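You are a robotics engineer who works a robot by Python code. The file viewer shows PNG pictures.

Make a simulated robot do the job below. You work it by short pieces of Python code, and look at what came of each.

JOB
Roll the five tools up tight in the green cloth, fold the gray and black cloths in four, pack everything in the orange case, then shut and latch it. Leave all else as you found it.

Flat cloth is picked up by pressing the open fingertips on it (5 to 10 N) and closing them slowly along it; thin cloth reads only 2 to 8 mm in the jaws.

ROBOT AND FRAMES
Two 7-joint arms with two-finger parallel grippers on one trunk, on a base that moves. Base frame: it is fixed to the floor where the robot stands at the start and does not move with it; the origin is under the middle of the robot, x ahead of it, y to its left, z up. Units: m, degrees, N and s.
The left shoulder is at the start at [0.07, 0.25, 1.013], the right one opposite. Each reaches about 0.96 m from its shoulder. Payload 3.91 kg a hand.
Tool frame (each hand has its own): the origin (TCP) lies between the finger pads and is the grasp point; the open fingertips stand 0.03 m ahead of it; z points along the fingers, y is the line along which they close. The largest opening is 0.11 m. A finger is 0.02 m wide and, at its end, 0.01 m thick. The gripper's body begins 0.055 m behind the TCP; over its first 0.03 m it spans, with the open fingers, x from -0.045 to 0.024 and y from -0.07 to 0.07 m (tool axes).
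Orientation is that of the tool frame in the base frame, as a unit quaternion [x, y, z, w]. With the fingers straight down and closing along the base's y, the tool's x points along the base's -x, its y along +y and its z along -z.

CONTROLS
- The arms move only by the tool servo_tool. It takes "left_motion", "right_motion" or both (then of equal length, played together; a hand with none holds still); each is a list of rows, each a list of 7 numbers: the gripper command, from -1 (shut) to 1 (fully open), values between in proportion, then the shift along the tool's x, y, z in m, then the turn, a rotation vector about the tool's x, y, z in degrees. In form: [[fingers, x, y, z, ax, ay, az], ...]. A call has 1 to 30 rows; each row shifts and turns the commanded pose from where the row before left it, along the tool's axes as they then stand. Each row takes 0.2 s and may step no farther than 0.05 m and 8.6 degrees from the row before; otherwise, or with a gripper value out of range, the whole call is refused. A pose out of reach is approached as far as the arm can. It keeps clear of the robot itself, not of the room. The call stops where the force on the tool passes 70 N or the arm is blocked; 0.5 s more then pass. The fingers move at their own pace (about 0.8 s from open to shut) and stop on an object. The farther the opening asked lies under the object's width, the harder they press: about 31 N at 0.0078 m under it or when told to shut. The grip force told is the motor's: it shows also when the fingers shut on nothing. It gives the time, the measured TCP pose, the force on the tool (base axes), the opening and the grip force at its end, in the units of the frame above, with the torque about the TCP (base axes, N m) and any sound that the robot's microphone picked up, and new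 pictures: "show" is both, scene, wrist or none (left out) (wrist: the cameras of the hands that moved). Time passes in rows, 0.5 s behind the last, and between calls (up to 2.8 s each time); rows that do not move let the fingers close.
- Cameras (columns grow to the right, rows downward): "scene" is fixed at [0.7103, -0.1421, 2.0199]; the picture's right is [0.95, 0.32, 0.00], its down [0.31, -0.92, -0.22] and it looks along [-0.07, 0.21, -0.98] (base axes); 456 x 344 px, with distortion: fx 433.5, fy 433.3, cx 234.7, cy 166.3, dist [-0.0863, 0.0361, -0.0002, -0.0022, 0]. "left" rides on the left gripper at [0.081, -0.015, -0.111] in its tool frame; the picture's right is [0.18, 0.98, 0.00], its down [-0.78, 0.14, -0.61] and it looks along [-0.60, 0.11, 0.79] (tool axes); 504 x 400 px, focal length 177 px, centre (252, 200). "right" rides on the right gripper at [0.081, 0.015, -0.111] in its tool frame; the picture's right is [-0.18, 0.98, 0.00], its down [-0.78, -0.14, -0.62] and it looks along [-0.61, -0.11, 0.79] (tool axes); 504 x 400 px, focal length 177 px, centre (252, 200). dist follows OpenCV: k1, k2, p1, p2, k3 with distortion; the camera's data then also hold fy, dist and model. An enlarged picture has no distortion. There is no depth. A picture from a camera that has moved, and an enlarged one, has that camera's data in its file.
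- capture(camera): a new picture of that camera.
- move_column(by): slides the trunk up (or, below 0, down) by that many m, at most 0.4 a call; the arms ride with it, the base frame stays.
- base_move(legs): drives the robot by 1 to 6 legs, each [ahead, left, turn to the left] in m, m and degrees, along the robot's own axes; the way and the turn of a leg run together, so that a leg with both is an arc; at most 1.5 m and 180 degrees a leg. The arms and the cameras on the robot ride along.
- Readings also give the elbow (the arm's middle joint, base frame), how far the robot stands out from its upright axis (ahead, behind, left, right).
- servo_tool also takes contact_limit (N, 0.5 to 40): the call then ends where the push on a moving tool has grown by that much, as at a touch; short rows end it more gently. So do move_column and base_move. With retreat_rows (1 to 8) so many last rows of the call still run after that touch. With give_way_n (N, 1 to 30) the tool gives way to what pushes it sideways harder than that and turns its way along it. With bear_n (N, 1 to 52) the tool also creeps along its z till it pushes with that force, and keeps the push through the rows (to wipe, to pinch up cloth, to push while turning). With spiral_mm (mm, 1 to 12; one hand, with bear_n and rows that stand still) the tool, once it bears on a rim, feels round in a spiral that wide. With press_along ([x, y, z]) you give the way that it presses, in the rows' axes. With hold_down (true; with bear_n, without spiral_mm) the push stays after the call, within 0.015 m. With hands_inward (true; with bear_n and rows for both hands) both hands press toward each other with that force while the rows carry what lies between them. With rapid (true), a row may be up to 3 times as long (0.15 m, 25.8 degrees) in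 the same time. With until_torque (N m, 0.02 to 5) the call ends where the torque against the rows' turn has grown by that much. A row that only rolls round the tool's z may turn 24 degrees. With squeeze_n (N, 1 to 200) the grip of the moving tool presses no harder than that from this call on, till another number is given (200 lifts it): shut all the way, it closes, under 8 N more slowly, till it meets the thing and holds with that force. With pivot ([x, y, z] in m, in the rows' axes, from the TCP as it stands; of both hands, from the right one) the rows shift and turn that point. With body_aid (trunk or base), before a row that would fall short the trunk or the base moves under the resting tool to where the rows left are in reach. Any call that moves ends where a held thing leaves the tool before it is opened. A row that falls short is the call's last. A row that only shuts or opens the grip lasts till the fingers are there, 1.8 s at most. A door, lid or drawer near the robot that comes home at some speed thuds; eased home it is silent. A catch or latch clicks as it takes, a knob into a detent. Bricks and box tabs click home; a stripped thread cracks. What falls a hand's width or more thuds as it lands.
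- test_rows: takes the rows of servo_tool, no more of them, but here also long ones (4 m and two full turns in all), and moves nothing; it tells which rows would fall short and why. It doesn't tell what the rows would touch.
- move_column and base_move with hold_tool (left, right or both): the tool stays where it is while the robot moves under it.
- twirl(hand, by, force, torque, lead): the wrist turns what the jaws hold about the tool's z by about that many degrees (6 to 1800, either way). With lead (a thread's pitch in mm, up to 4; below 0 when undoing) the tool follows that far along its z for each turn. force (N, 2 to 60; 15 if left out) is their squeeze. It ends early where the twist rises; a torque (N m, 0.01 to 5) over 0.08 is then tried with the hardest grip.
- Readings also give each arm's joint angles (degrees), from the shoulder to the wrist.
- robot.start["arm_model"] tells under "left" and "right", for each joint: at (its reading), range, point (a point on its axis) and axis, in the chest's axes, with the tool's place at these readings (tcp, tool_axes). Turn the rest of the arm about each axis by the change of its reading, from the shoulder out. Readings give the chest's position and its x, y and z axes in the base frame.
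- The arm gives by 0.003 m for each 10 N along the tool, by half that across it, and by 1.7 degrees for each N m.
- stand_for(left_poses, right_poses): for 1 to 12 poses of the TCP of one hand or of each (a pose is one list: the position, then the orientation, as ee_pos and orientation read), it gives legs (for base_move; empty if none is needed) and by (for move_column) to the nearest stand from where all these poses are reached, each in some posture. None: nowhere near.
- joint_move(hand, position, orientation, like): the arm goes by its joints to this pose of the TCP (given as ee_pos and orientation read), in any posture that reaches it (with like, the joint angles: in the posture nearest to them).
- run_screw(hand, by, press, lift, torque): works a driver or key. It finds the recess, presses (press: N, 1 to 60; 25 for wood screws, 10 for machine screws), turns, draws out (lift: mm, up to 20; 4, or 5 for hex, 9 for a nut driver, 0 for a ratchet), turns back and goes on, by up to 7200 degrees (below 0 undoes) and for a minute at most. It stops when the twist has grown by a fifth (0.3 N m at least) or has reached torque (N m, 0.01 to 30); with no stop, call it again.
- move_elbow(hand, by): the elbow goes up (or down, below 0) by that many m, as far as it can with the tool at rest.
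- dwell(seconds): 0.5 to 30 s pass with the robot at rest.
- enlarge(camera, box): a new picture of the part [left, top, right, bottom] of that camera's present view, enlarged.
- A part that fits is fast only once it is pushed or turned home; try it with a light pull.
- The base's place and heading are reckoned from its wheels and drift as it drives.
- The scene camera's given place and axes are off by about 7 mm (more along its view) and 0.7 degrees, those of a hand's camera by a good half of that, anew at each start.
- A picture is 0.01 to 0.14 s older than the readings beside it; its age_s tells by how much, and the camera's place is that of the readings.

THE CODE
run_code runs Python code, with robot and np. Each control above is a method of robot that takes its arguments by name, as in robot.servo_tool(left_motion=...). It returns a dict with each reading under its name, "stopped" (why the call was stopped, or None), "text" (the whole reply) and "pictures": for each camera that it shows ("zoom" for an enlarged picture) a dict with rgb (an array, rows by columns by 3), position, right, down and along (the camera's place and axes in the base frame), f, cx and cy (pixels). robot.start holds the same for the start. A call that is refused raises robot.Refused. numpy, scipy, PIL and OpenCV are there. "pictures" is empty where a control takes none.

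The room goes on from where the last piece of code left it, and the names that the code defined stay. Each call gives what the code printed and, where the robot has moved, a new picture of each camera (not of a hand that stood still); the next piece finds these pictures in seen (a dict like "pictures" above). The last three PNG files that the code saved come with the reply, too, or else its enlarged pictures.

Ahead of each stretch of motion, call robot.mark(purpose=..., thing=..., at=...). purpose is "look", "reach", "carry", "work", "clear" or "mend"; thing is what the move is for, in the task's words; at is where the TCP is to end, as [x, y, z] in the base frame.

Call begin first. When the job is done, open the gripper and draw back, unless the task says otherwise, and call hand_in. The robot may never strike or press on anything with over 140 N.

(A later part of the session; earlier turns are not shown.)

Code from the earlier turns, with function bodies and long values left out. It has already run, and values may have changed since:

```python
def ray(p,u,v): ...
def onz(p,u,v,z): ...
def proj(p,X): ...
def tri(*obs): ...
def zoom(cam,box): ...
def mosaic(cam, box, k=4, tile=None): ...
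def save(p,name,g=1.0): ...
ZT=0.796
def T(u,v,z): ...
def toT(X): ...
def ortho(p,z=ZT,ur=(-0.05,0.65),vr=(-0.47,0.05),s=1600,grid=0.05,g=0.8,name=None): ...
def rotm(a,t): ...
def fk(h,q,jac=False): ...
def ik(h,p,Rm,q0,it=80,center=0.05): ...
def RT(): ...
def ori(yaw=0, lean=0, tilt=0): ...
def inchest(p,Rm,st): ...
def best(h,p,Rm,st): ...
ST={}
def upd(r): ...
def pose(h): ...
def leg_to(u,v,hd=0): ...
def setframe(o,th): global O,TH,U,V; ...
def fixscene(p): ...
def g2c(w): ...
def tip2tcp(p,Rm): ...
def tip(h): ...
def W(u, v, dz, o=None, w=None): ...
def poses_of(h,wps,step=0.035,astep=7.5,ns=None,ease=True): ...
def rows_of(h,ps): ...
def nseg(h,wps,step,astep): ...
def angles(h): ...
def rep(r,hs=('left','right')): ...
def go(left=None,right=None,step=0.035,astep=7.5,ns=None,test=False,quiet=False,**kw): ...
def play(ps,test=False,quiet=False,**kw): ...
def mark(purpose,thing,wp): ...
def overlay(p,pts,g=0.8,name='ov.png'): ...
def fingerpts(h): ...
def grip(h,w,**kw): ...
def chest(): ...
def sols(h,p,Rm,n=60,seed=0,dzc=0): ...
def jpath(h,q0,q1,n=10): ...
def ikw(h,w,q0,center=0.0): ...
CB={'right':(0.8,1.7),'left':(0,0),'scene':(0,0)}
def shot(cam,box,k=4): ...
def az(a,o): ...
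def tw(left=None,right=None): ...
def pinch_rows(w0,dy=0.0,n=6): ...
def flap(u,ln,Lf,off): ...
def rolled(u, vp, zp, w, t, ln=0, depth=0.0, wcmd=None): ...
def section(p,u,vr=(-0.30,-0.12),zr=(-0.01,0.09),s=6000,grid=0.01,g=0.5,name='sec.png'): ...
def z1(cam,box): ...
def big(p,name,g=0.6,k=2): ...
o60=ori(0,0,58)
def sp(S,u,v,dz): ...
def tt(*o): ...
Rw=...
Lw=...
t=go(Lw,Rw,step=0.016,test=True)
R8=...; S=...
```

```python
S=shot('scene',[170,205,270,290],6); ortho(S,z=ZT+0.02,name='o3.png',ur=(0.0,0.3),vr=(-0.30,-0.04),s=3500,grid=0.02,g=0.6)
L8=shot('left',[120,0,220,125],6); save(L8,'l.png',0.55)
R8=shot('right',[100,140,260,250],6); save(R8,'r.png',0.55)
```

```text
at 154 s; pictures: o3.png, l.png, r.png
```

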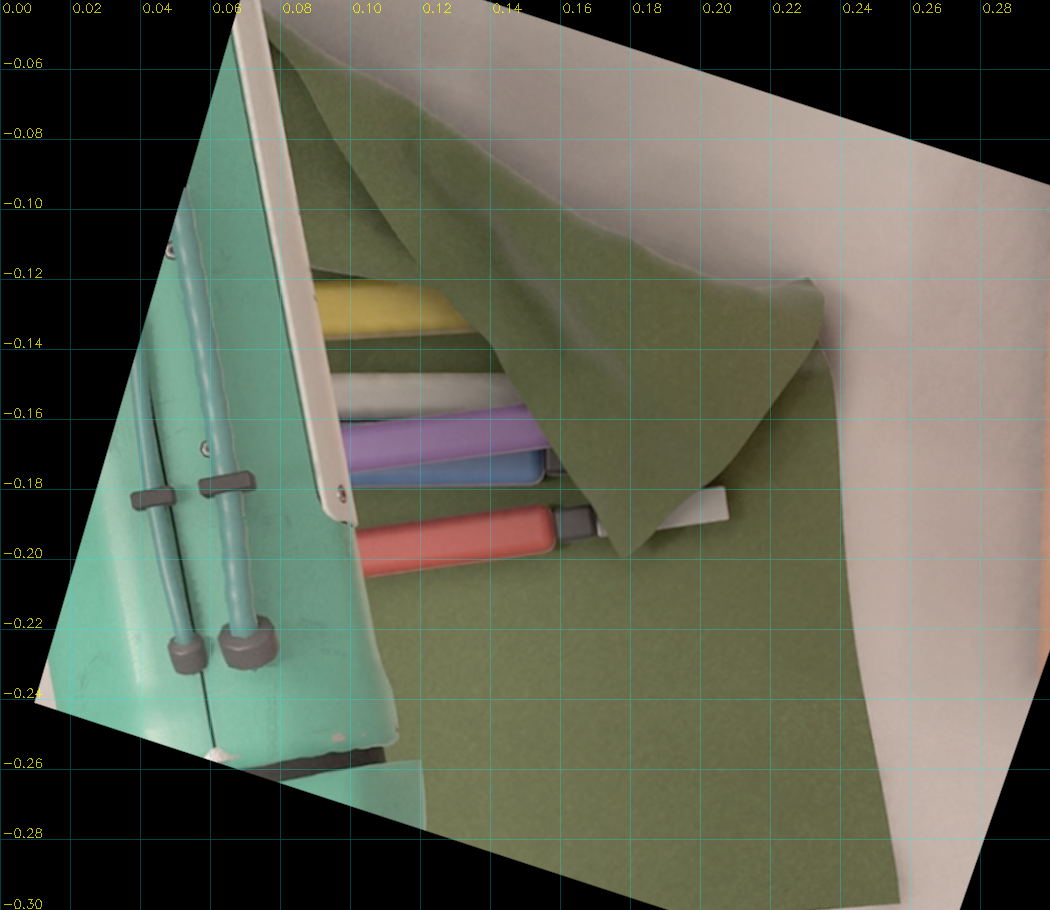

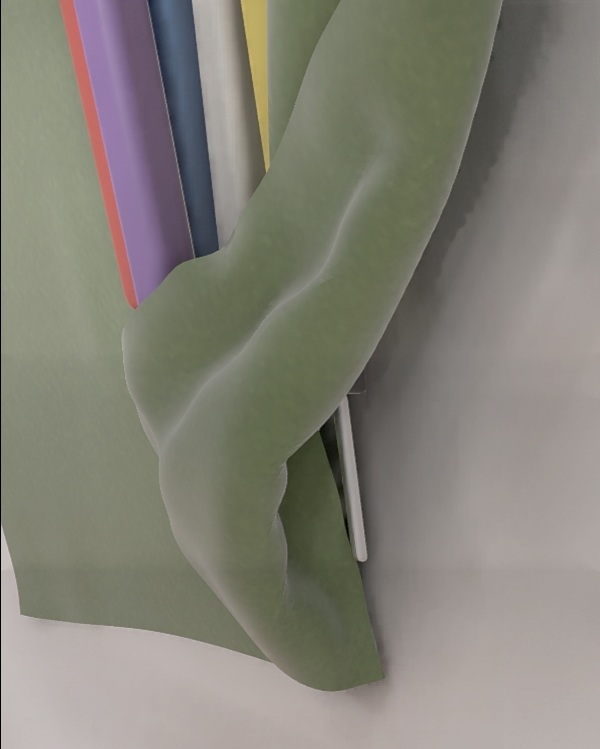

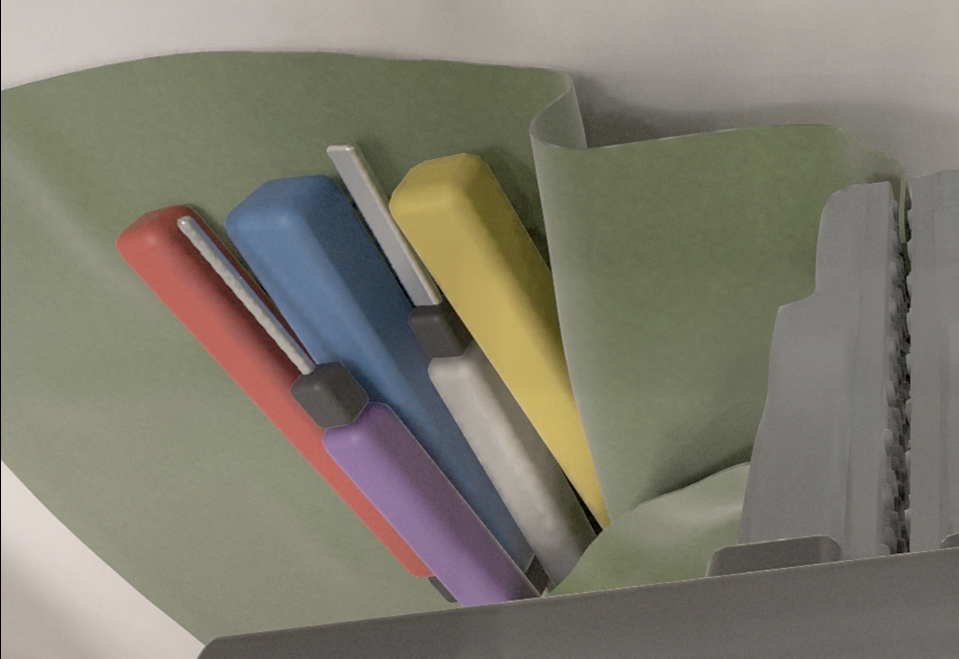

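```python
r=go(right=[W(0.044,-0.03,0.02,ori(0,0,-12),0),W(0.04,-0.022,0.008,ori(0,0,-14),0)],step=0.008,quiet=True)
r=grip('right',0.02)
Rw=[W(0.04,-0.014,0.035,ori(0,0,-12),0.024),W(0.07,-0.08,0.10,ori(0,0,10),0.03),W(0.15,-0.21,0.10,ori(0,0,45),0.034),W(0.181,-0.245,0.053,o60,0.034)]
mark('mend','flap of the green cloth',W(0.181,-0.185,0.025,o60))
r=go(right=Rw,step=[0.012,0.035,0.04,0.025])
R8=shot('right',[150,0,370,235],4); overlay(R8,fingerpts('right'),0.6)
S=shot('scene',[150,195,270,300],5); ortho(S,z=ZT+0.02,name='o3.png',ur=(0.0,0.3),vr=(-0.26,0.02),s=3500,grid=0.02,g=0.6)
```

```text
t 156.0 stopped: None
  right tip [ 0.0401 -0.0215] dz 0.0076 z [-0.01 -0.24 -0.97] y [ 0.    0.97 -0.24] w 0.0198 gf 0.1 F [-0.1 -0.1  0.2] q [68, -10, -99, 88, 70, -98, 101] elb [ 0.09 -0.34  1.06]
  > right joints allow a turn about the tool's z of: [80.0, -270.0]
t 160.0 stopped: None
  right tip [ 0.1819 -0.2464] dz 0.0537 z [ 0.    0.85 -0.53] y [-0.    0.53  0.85] w 0.0348 gf 0.1 F [-0.4  0.5  0.4] q [43, 47, -65, 102, 107, -47, 27] elb [-0.07 -0.7   1.01]
  > right joints allow a turn about the tool's z of: [180.0, -200.0]
at 160 s; pictures: scene, right, ov.png, o3.png
```

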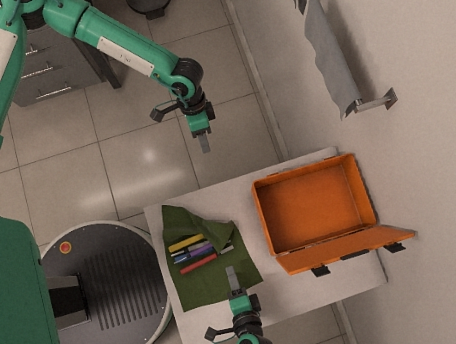

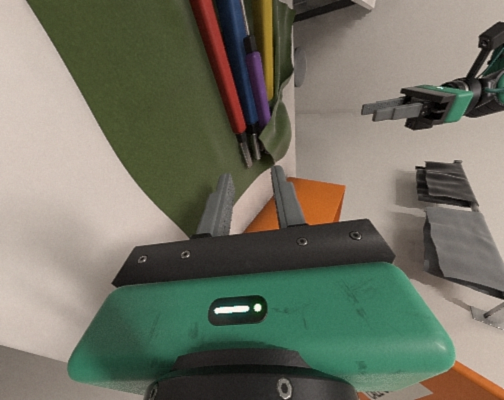

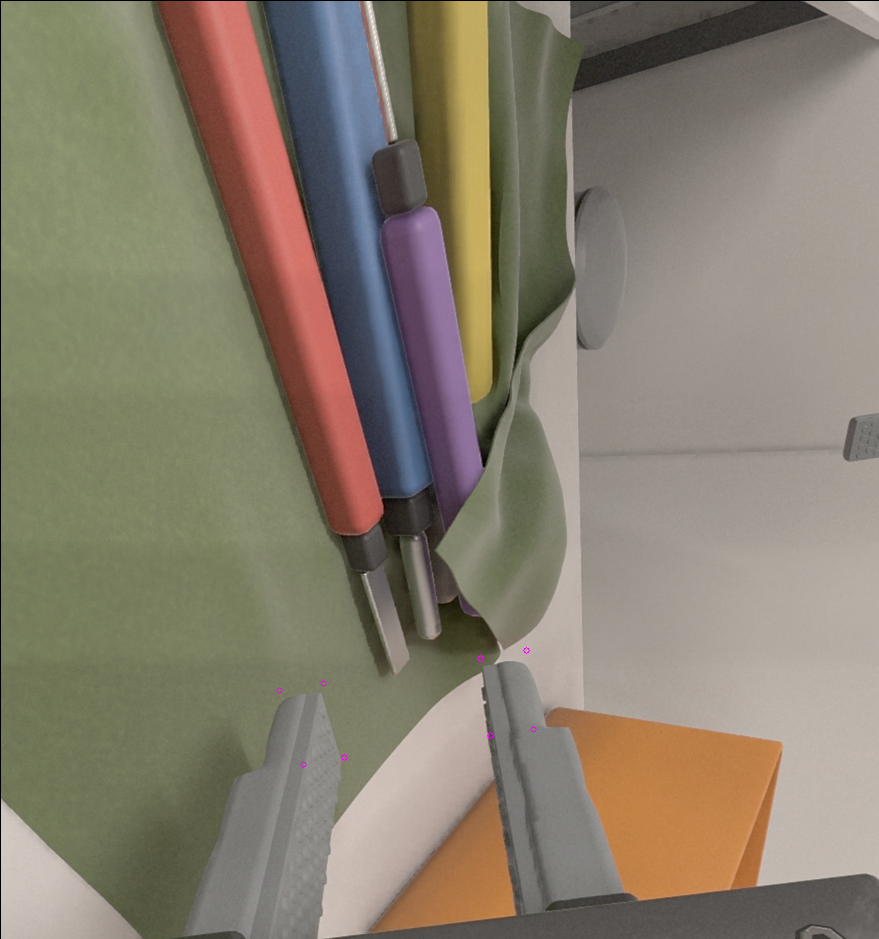

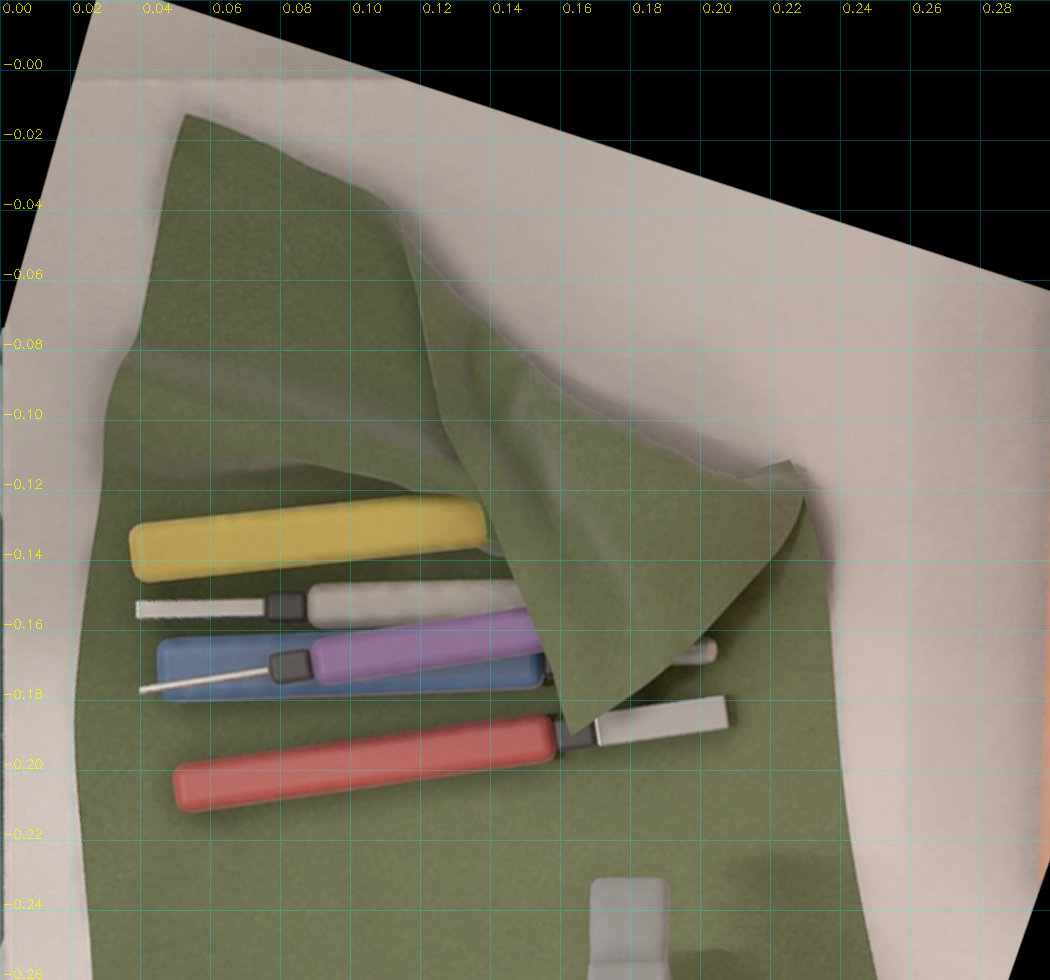

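```python
print('corner',tt((R8,436,550),sp(S,0.1632,-0.1897,0.02)))
print('red tip',tt((R8,401,668),sp(S,0.2075,-0.1835,0.02)))
print('blue tip',tt((R8,431,636),sp(S,0.2045,-0.166,0.02)))
print('purple ferrule',tt((R8,394,143),sp(S,0.077,-0.171,0.02)))
print('ear',tt((R8,502,652),sp(S,0.229,-0.125,0.02)))
```

```text
corner (array([ 0.1651, -0.1907,  0.0316]), [0.0017, 0.0017])
red tip (array([ 0.2088, -0.1837,  0.0058]), [0.0014, 0.0014])
blue tip (array([ 0.2058, -0.166 ,  0.0078]), [0.0013, 0.0013])
purple ferrule (array([ 0.0795, -0.1711,  0.0239]), [0.0021, 0.0021])
ear (array([ 0.231 , -0.1254,  0.0129]), [0.0021, 0.0021])
at 160 s; pictures: none, as the robot has not moved
```

```python
o62=ori(0,0,62)
r=go(right=[W(0.174,-0.215,0.034,o62,0.02),W(0.173,-0.1765,0.0315,o62,0.02)],step=[0.015,0.008],quiet=True)
r=grip('right',0.0,squeeze_n=20)
R8=shot('right',[190,90,310,220],6); save(R8,'r.png',0.6)
```

```text
t 164.2 stopped: None
  right tip [ 0.1726 -0.1754] dz 0.0314 z [-0.    0.88 -0.47] y [0.   0.47 0.88] w 0.0018 gf 18.9 F [-0.1  0.2  0.1] q [41, 39, -68, 99, 104, -41, 28] elb [-0.06 -0.66  0.98]
  > right joints allow a turn about the tool's z of: [180.0, -200.0]
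at 164 s; pictures: scene, right, r.png
```

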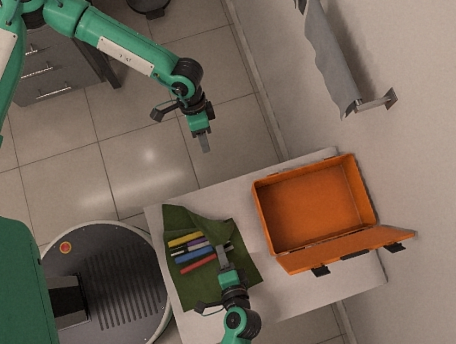

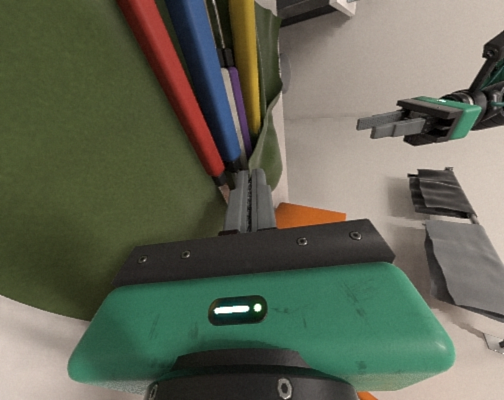

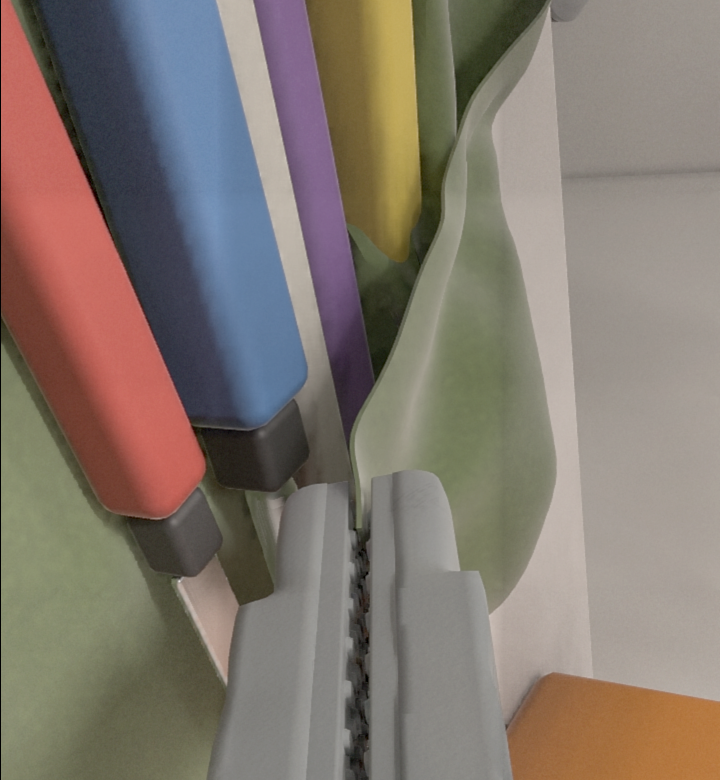

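```python
Rw=[W(0.178,-0.17,0.055,ori(0,0,52),0),W(0.20,-0.14,0.085,ori(0,0,35),0),W(0.222,-0.085,0.075,ori(0,0,14),0),W(0.235,-0.045,0.035,ori(0,0,-4),0),W(0.238,-0.035,0.012,ori(0,0,-10),0)]
oY=az(5,ori(0,12))
Lw=[W(0.18,0.08,0.12,ori(0,0,-27),0.034),W(0.09,0.04,0.11,ori(0,5,-18),0.03),W(0.055,-0.04,0.09,ori(0,12,-8),0.028),W(0.058,-0.115,0.07,oY,0.026),W(0.06,-0.135,0.045,oY,0.026)]
t=go(Lw,Rw,step=0.022,test=True)
if 'fall short' not in t['text']:
    r=go(Lw,Rw,step=0.022)
    R8=shot('right',[60,0,330,235],4); save(R8,'r.png',0.6)
    L8=shot('left',[170,90,350,235],5); overlay(L8,fingerpts('left'),0.55)
```

```text
18 rows: every row is in reach
t 168.3 stopped: None
  left tip [ 0.0602 -0.1339] dz 0.0446 z [ 0.21  0.02 -0.98] y [-0.08  1.   -0.  ] w 0.0252 gf 0.0 F [-0.3 -0.1 -0.1] q [90, 19, -118, 126, -119, 74, -60] elb [0.12 0.19 1.2 ]
  right tip [ 0.2384 -0.035 ] dz 0.0119 z [-0.   -0.18 -0.98] y [ 0.    0.98 -0.18] w 0.0018 gf 18.3 F [-0.   0.3  0.2] q [74, -10, -97, 60, 75, -88, 72] elb [ 0.1  -0.33  1.1 ]
  > left joints allow a turn about the tool's z of: [130.0, -270.0]
  > right joints allow a turn about the tool's z of: [100.0, -240.0]
at 169 s; pictures: scene, right, left, r.png, ov.png
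```

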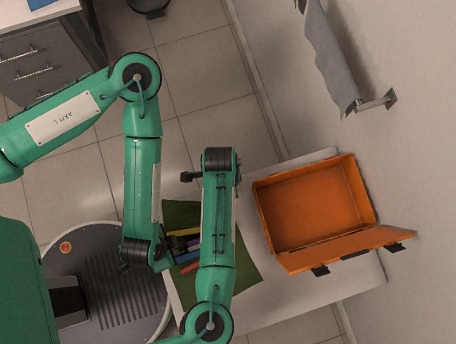

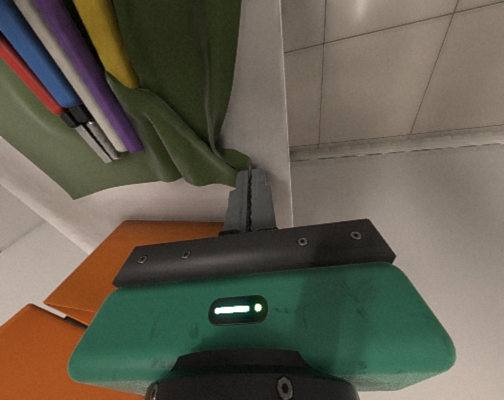

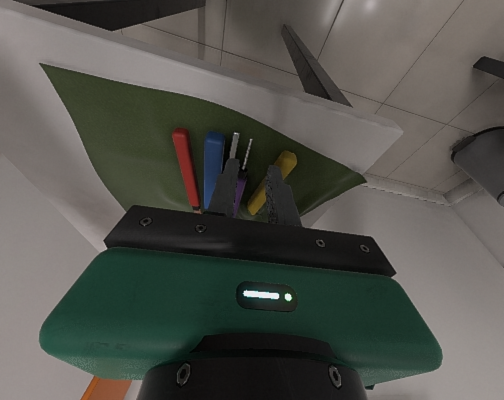

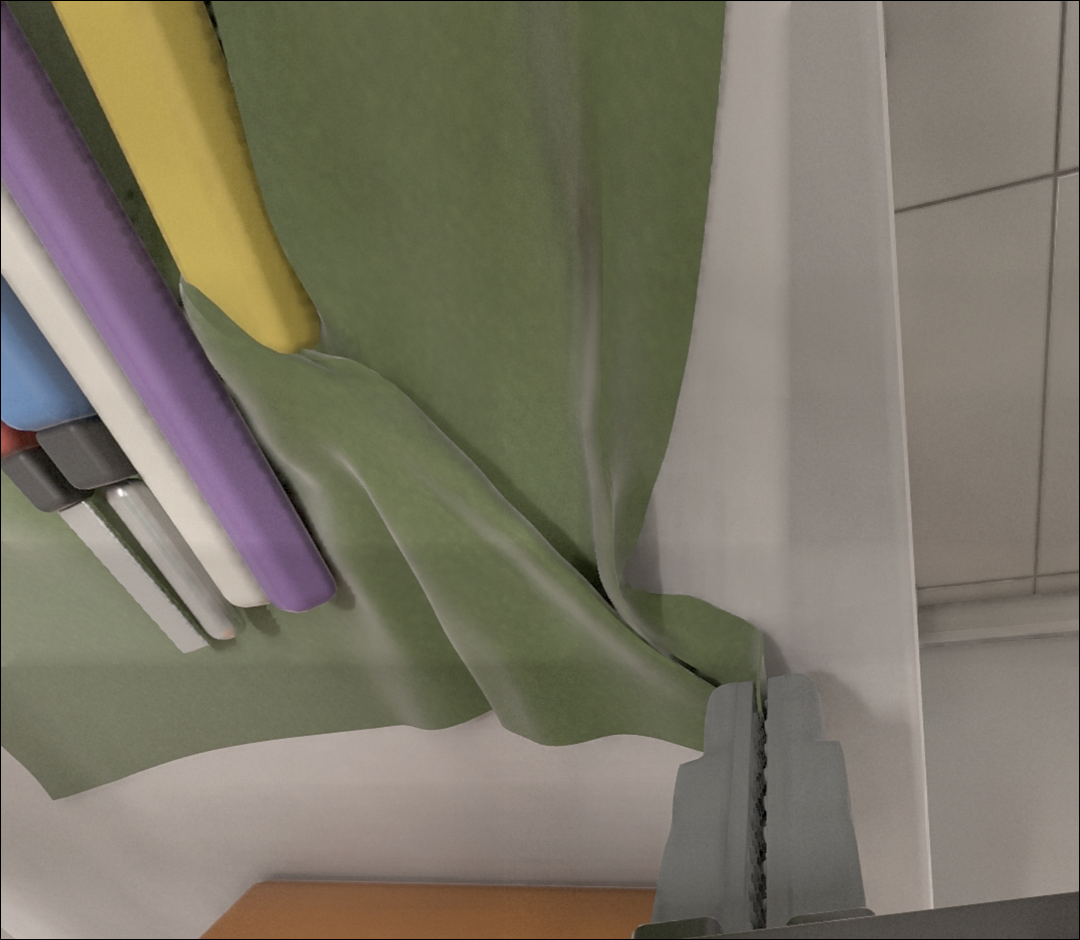

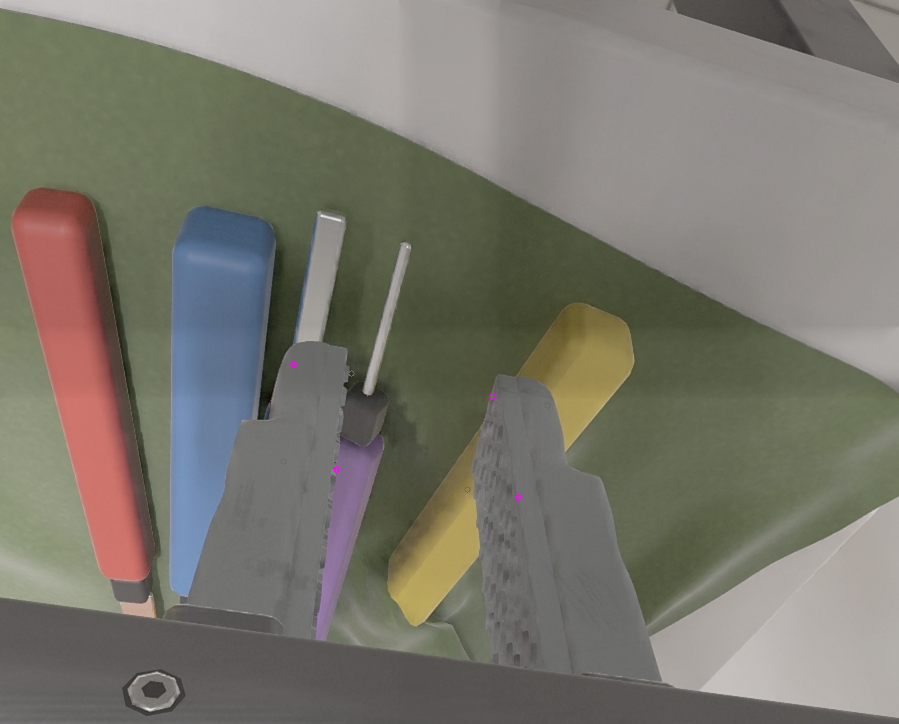

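```python
CB['left']=(0.5,-6.4)
L8=shot('left',[170,90,350,235],5)
ortho(L8,z=ZT+0.0055+0.012,name='o1.png',ur=(0.0,0.2),vr=(-0.22,-0.04),s=4500,grid=0.02,g=0.55)
ortho(R8,z=ZT+0.012,name='o2.png',ur=(0.08,0.3),vr=(-0.22,-0.0),s=4000,grid=0.02,g=0.55)
```

```text
at 169 s; pictures: o1.png, o2.png
```

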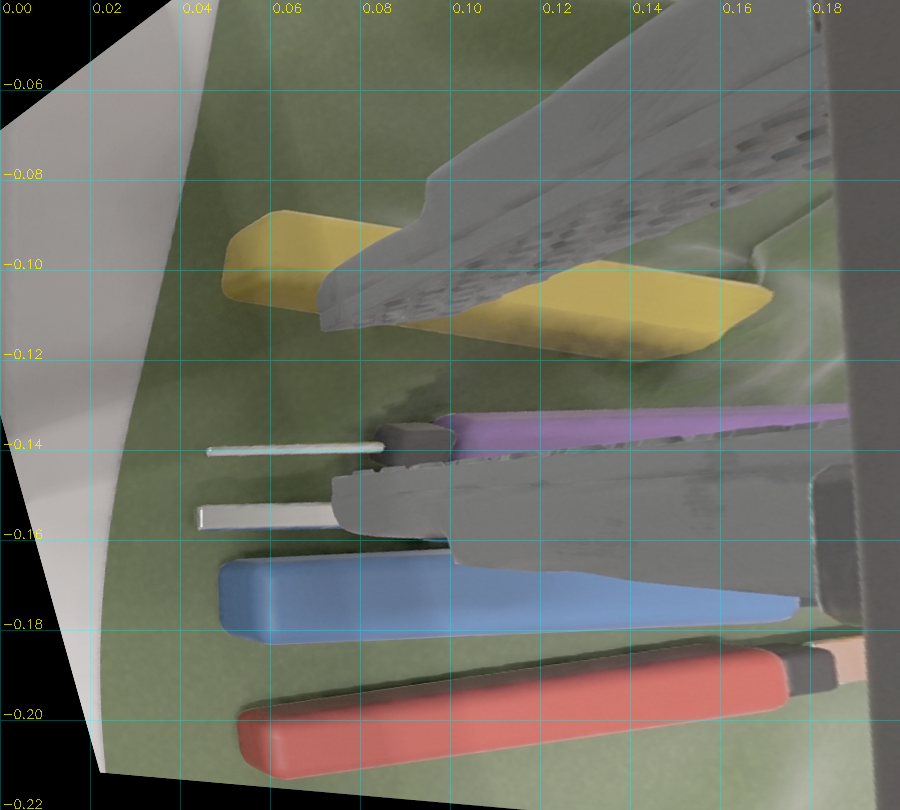

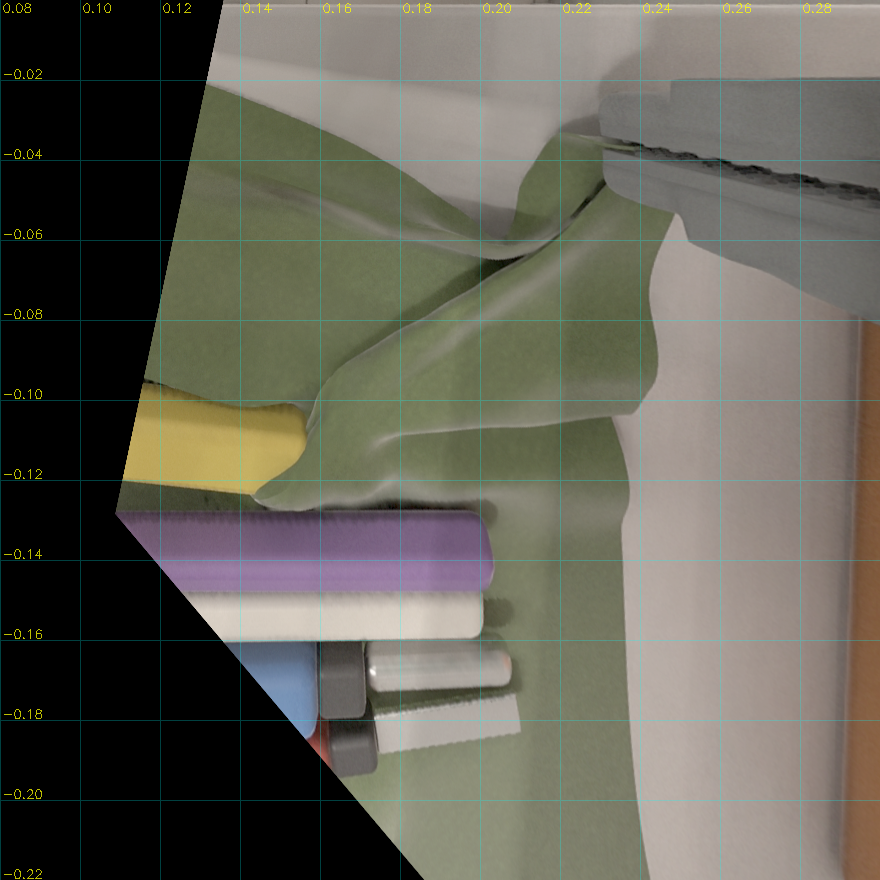

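```python
oY=az(-7.5,ori(0,12))
mark('mend','yellow tool',W(0.02,-0.092,0.02,oY))
r=go(left=[W(0.078,-0.1005,0.035,oY,0.032),W(0.08,-0.1005,0.0135,oY,0.032)],step=[0.018,0.008])
r=grip('left',0.0,squeeze_n=25)
if ST['left_gripper_width']>0.012:
    r=go(left=[W(0.075,-0.0998,0.017,oY,0),W(0.04,-0.095,0.019,oY,0)],step=0.005,contact_limit=8)
    R8=z1('right',[40,0,330,235]); big(R8,'r.png')
    S=z1('scene',[150,195,280,315]); big(S,'s.png')
```

```text
t 171.0 stopped: None
  left tip [ 0.0799 -0.1003] dz 0.0138 z [ 0.21 -0.03 -0.98] y [0.13 0.99 0.  ] w 0.033 gf 0.1 F [-0.4 -0.4 -0.3] q [90, 24, -124, 125, -124, 66, -75] elb [0.1  0.22 1.2 ]
  > left joints allow a turn about the tool's z of: [110.0, -300.0]
t 171.7 stopped: None
  left tip [ 0.08   -0.1007] dz 0.0139 z [ 0.21 -0.03 -0.98] y [ 0.13  0.99 -0.  ] w 0.0153 gf 16.0 F [-0.8 -0.4  1.1] q [90, 24, -124, 125, -124, 65, -75] elb [0.1  0.22 1.2 ]
  > left joints allow a turn about the tool's z of: [110.0, -300.0]
t 174.1 stopped: None
  left tip [ 0.0395 -0.0941] dz 0.0192 z [ 0.21 -0.03 -0.98] y [ 0.13  0.99 -0.  ] w 0.015 gf 20.6 F [ 2.1  0.5 -0.4] q [89, 24, -124, 131, -128, 69, -69] elb [0.1  0.22 1.19]
  > left joints allow a turn about the tool's z of: [120.0, -300.0]
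at 174 s; pictures: scene, left, r.png, s.png
```

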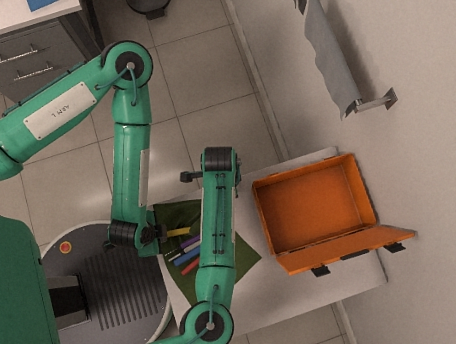

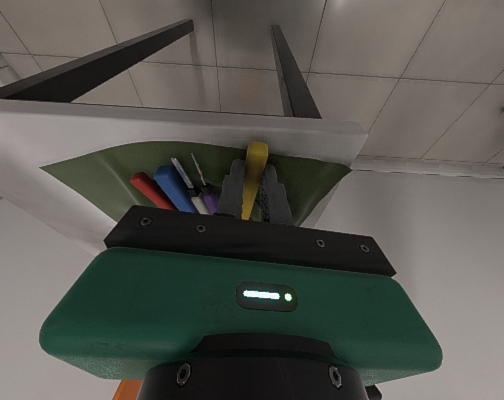

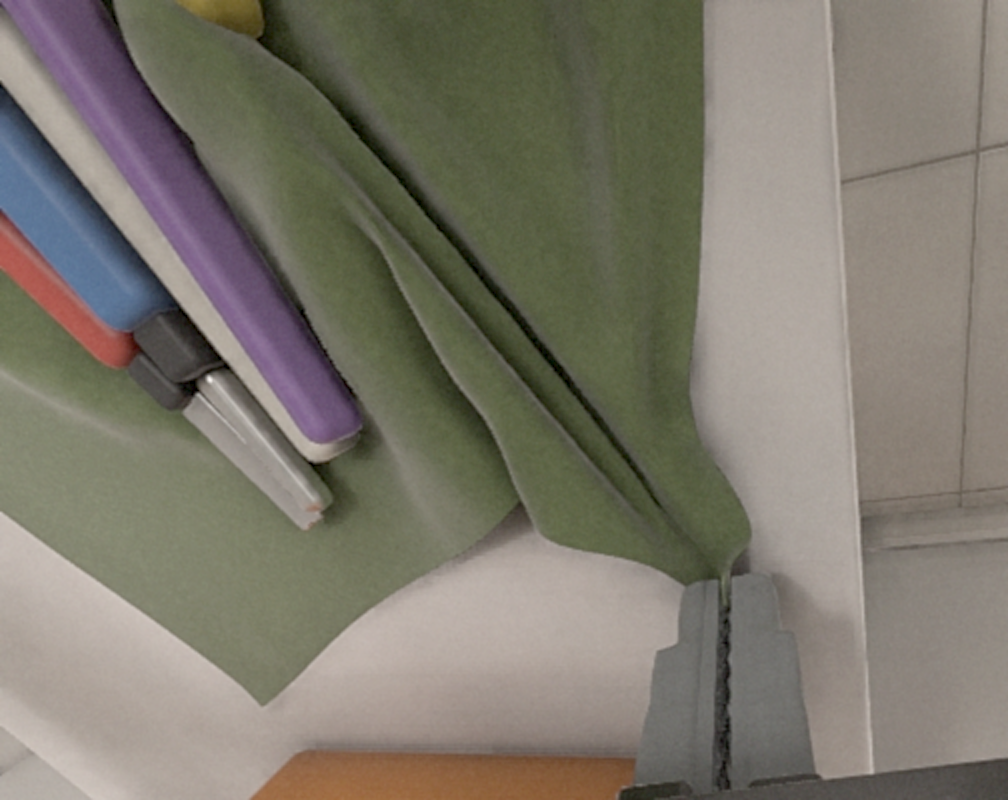

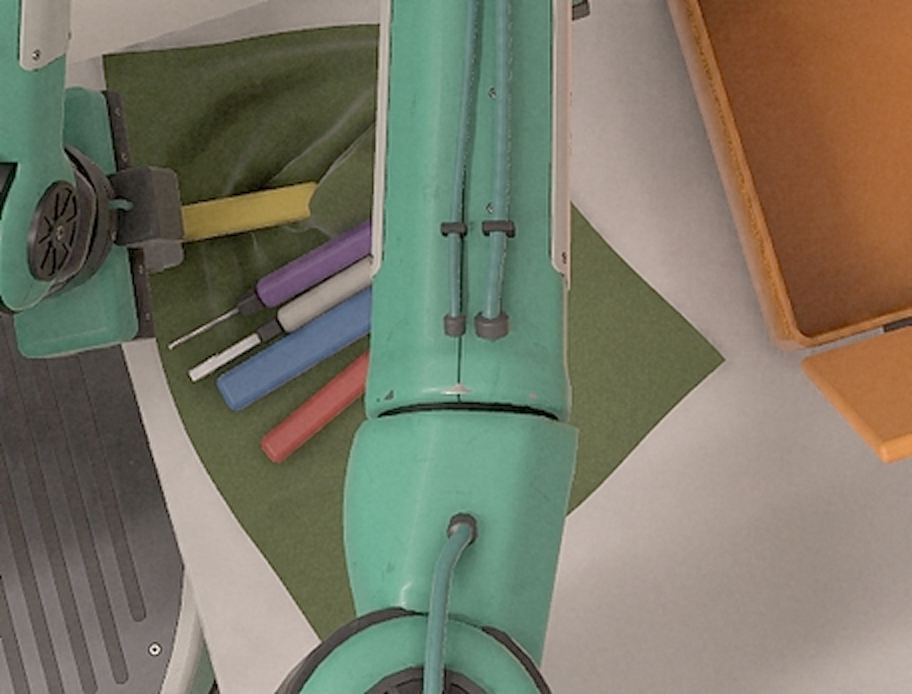

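```python
oY2=az(14,ori(0,12))
hk=np.array([0.115,-0.104]); d=np.array([np.cos(np.radians(14)),np.sin(np.radians(14))])
p1=hk-0.076*d
r=go(left=[W(0.039,-0.098,0.03,az(-4,ori(0,12)),0),W(*p1,0.032,oY2,0)],step=0.008,astep=5)
p2=p1-0.02*d
r=go(left=[W(*p2,0.033,oY2,0)],step=0.003,contact_limit=10); rep(r)
R8=z1('right',[40,0,330,235]); big(R8,'r.png')
S=z1('scene',[150,195,280,315]); big(S,'s.png')
```

```text
t 176.0 stopped: None
  left tip [ 0.0415 -0.1226] dz 0.0317 z [ 0.2   0.05 -0.98] y [-0.24  0.97  0.01] w 0.015 gf 21.0 F [ 2.6  1.2 -1.2] q [87, 19, -118, 127, -121, 77, -50] elb [0.11 0.19 1.18]
  > left joints allow a turn about the tool's z of: [140.0, -250.0]
t 178.2 stopped: None
  left tip [ 0.0251 -0.1266] dz 0.0331 z [ 0.21  0.05 -0.98] y [-0.25  0.97  0.  ] w 0.015 gf 21.0 F [10.2  4.5 -2.3] q [86, 17, -118, 129, -122, 79, -46] elb [0.12 0.18 1.18]
  > left joints allow a turn about the tool's z of: [150.0, -250.0]
t 178.2 stopped: None
  left tip [ 0.0251 -0.1266] dz 0.0331 z [ 0.21  0.05 -0.98] y [-0.25  0.97  0.  ] w 0.015 gf 21.0 F [10.2  4.5 -2.3] q [86, 17, -118, 129, -122, 79, -46] elb [0.12 0.18 1.18]
  right tip [ 0.2352 -0.0361] dz 0.0120 z [-0.02 -0.18 -0.98] y [-0.    0.98 -0.18] w 0.0018 gf 19.5 F [-9.9 -4.8  1.5] q [74, -10, -97, 60, 76, -89, 72] elb [ 0.1  -0.33  1.1 ]
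  > left joints allow a turn about the tool's z of: [150.0, -250.0]
at 179 s; pictures: scene, left, r.png, s.png
```

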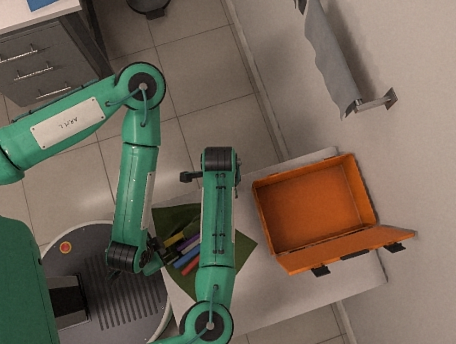

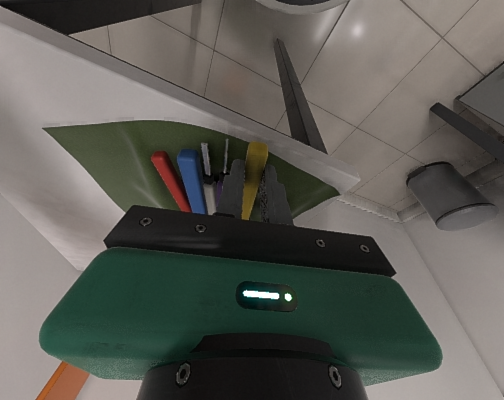

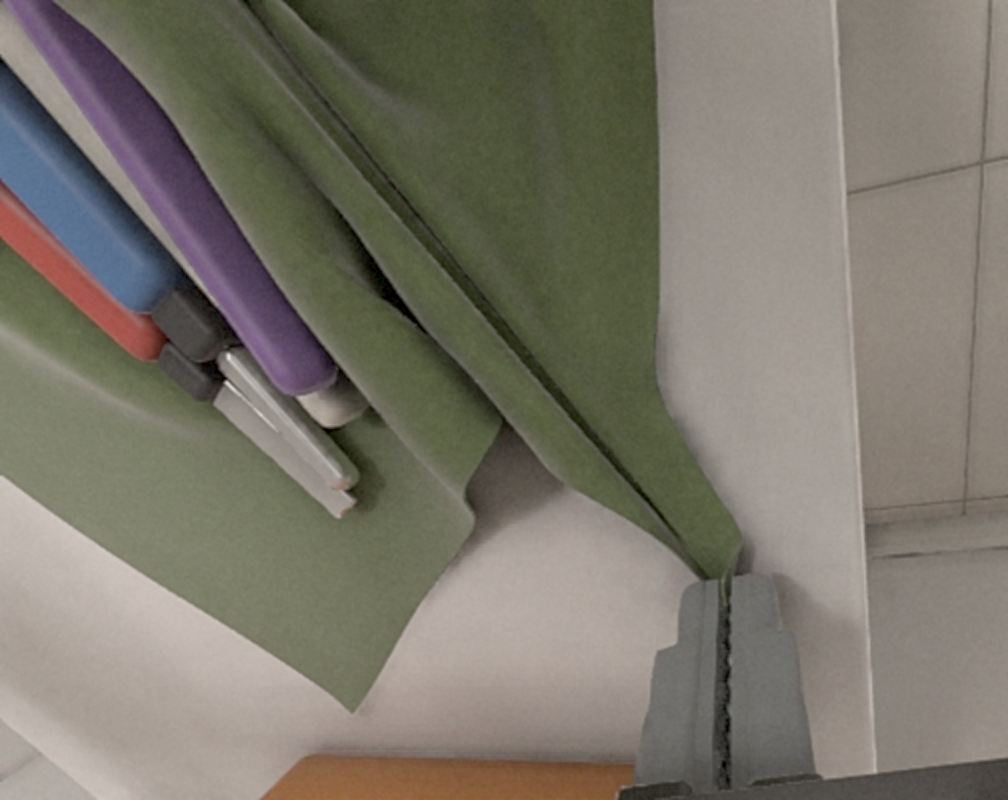

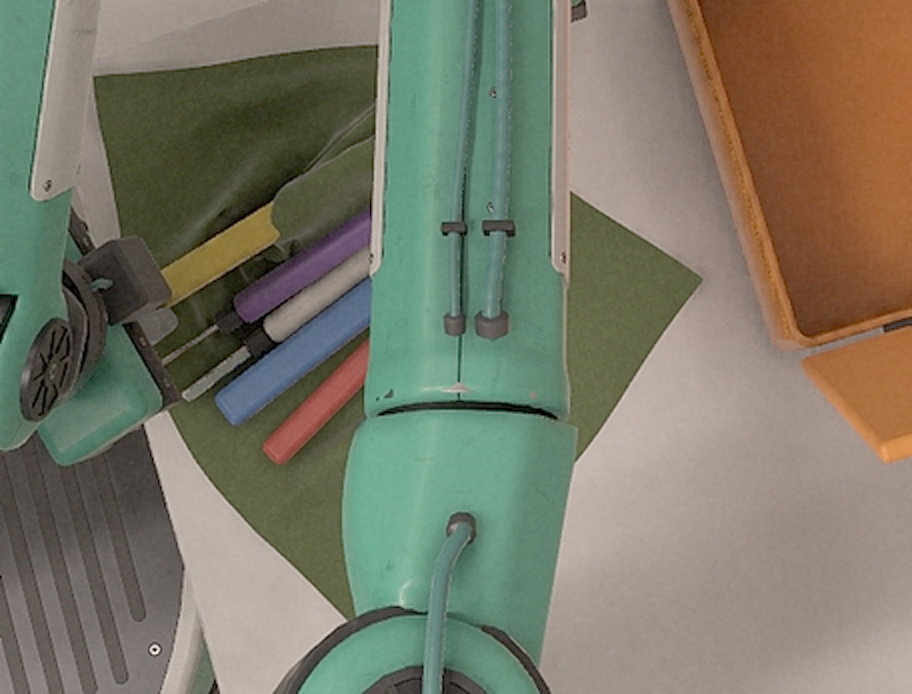

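```python
S=z1('scene',[160,205,236,262]); big(S,'s.png',0.5,2.5)
r=upd(robot.dwell(seconds=1.0)); rep(r)
```

```text
t 180.1 stopped: None
  left tip [ 0.0251 -0.1266] dz 0.0330 z [ 0.21  0.05 -0.98] y [-0.25  0.97  0.  ] w 0.015 gf 21.1 F [10.   4.3 -2.3] q [86, 17, -118, 129, -122, 79, -46] elb [0.12 0.18 1.18]
  right tip [ 0.2352 -0.036 ] dz 0.0119 z [-0.02 -0.18 -0.98] y [-0.    0.98 -0.18] w 0.0018 gf 19.7 F [-10.   -5.1   1.4] q [74, -10, -97, 60, 76, -89, 72] elb [ 0.1  -0.33  1.1 ]
at 181 s; pictures: scene, s.png
```

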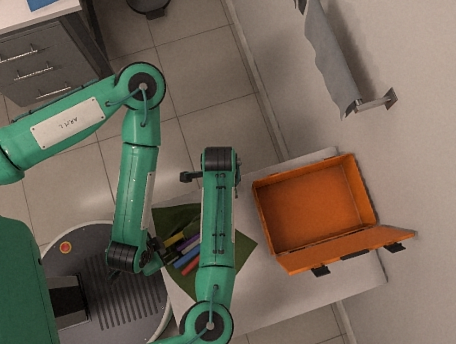

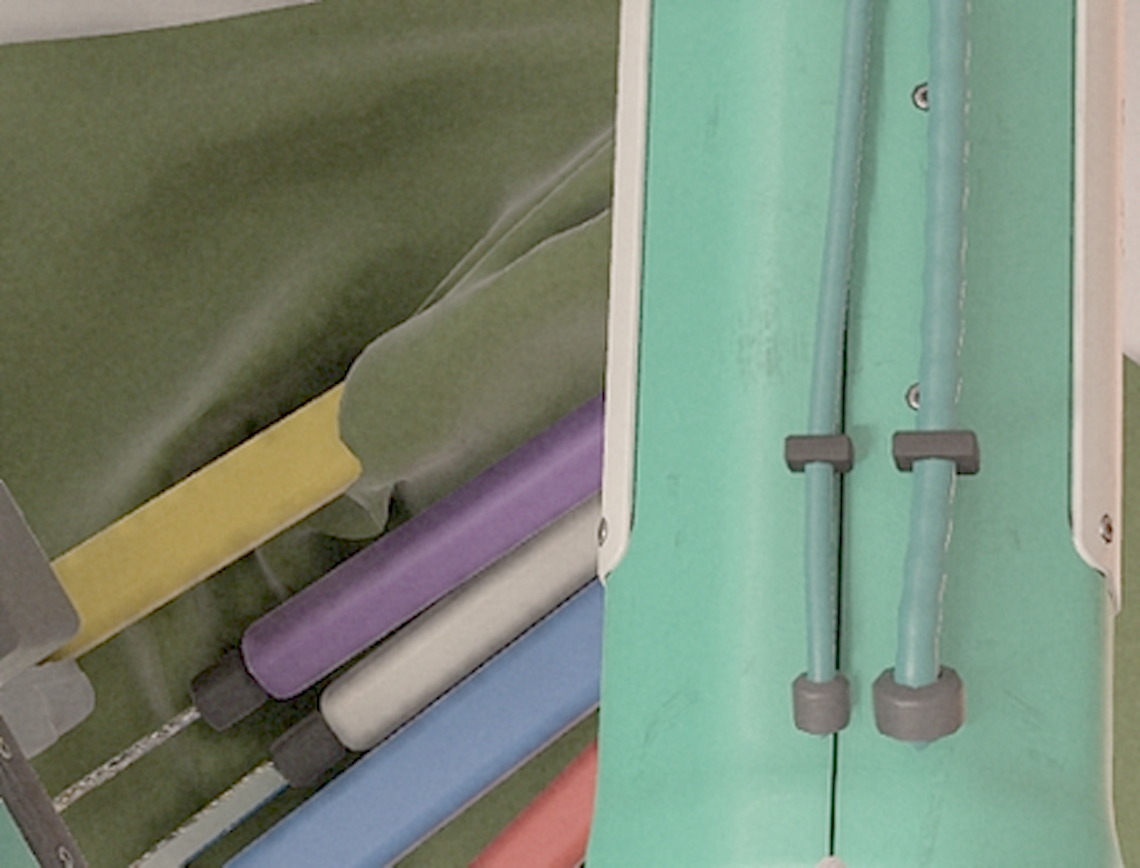

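```python
r=upd(robot.servo_tool(left_motion=[[-1,0,0,0,0,0,0]]*2,right_motion=[[-1,0,0,0,0,0,0]]*2,squeeze_n=200)); rep(r)
o=pose('right')[1]
r=go(right=[W(0.256,-0.03,0.014,o,0)],step=0.003,contact_limit=10); rep(r)
S=z1('scene',[150,195,280,315]); big(S,'s.png',0.5)
```

```text
t 185.1 stopped: None
  left tip [ 0.0252 -0.1265] dz 0.0330 z [ 0.21  0.05 -0.98] y [-0.25  0.97  0.  ] w 0.015 gf 20.6 F [10.3  4.4 -2.4] q [86, 17, -118, 129, -122, 79, -46] elb [0.12 0.18 1.18]
  right tip [ 0.2353 -0.0358] dz 0.0117 z [-0.01 -0.19 -0.98] y [ 0.    0.98 -0.19] w 0.0018 gf 30.7 F [-10.4  -4.7   1.5] q [74, -10, -97, 60, 76, -89, 72] elb [ 0.1  -0.33  1.1 ]
  > left joints allow a turn about the tool's z of: [150.0, -250.0]
  > right joints allow a turn about the tool's z of: [100.0, -240.0]
t 187.5 stopped: None
  right tip [ 0.2537 -0.0301] dz 0.0134 z [-0.02 -0.19 -0.98] y [-0.    0.98 -0.19] w 0.0018 gf 30.7 F [-16.4  -8.1   1.7] q [74, -13, -97, 53, 76, -89, 68] elb [ 0.1  -0.32  1.11]
  > right joints allow a turn about the tool's z of: [110.0, -240.0]
t 187.5 stopped: None
  left tip [ 0.0271 -0.1255] dz 0.0332 z [ 0.22  0.06 -0.97] y [-0.25  0.97  0.  ] w 0.015 gf 20.4 F [16.3  7.5 -3. ] q [86, 17, -118, 129, -122, 80, -46] elb [0.12 0.18 1.18]
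  right tip [ 0.2537 -0.0301] dz 0.0134 z [-0.02 -0.19 -0.98] y [-0.    0.98 -0.19] w 0.0018 gf 30.7 F [-16.4  -8.1   1.7] q [74, -13, -97, 53, 76, -89, 68] elb [ 0.1  -0.32  1.11]
  > right joints allow a turn about the tool's z of: [110.0, -240.0]
at 189 s; pictures: scene, right, s.png
```

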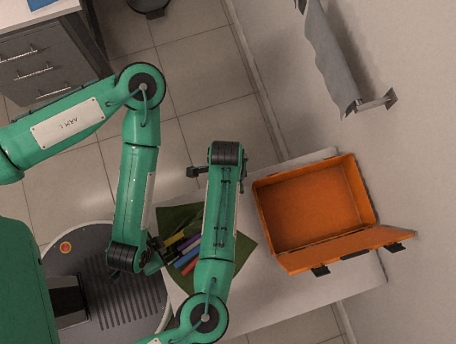

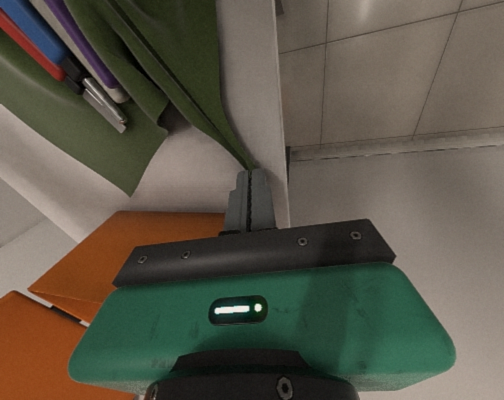

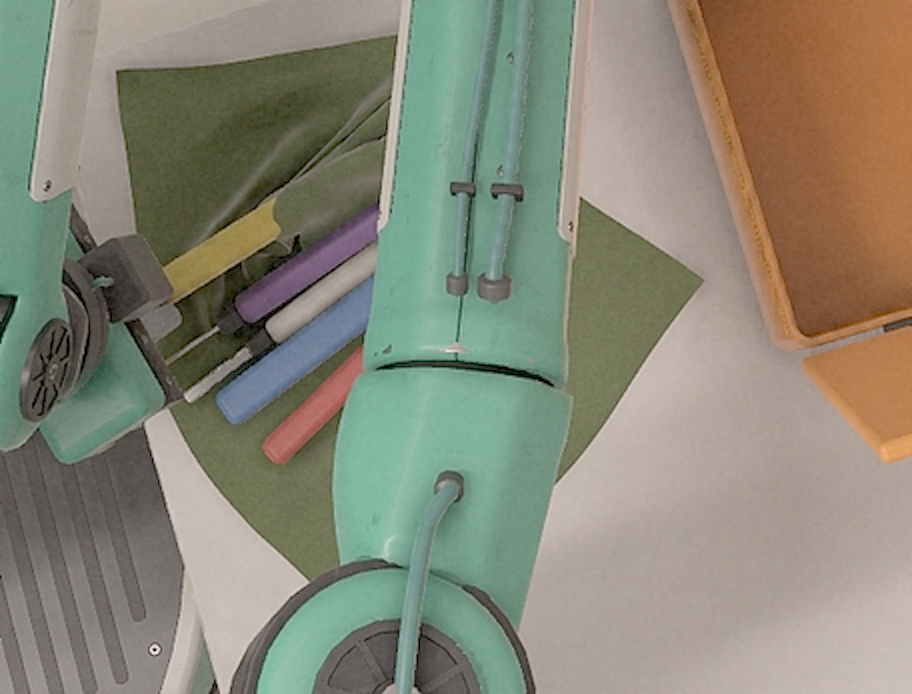

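```python
o=pose('right')[1]
r=go(right=[W(0.272,-0.014,0.016,o,0)],step=0.003,contact_limit=10); rep(r)
S=z1('scene',[160,205,236,262]); big(S,'s.png',0.5,2.5)
```

```text
t 195.0 stopped: None
  right tip [ 0.2729 -0.0141] dz 0.0170 z [-0.01 -0.19 -0.98] y [-0.    0.98 -0.19] w 0.0018 gf 30.9 F [-13.5  -7.2   1.2] q [74, -17, -96, 44, 76, -88, 63] elb [ 0.09 -0.29  1.11]
  > right joints allow a turn about the tool's z of: [110.0, -230.0]
t 195.0 stopped: None
  left tip [ 0.026  -0.1256] dz 0.0335 z [ 0.21  0.06 -0.97] y [-0.25  0.97  0.  ] w 0.0153 gf 21.2 F [13.   7.  -1.7] q [86, 17, -118, 129, -122, 80, -46] elb [0.12 0.18 1.18]
  right tip [ 0.2729 -0.0141] dz 0.0170 z [-0.01 -0.19 -0.98] y [-0.    0.98 -0.19] w 0.0018 gf 30.9 F [-13.5  -7.2   1.2] q [74, -17, -96, 44, 76, -88, 63] elb [ 0.09 -0.29  1.11]
  > right joints allow a turn about the tool's z of: [110.0, -230.0]
at 195 s; pictures: scene, right, s.png
```

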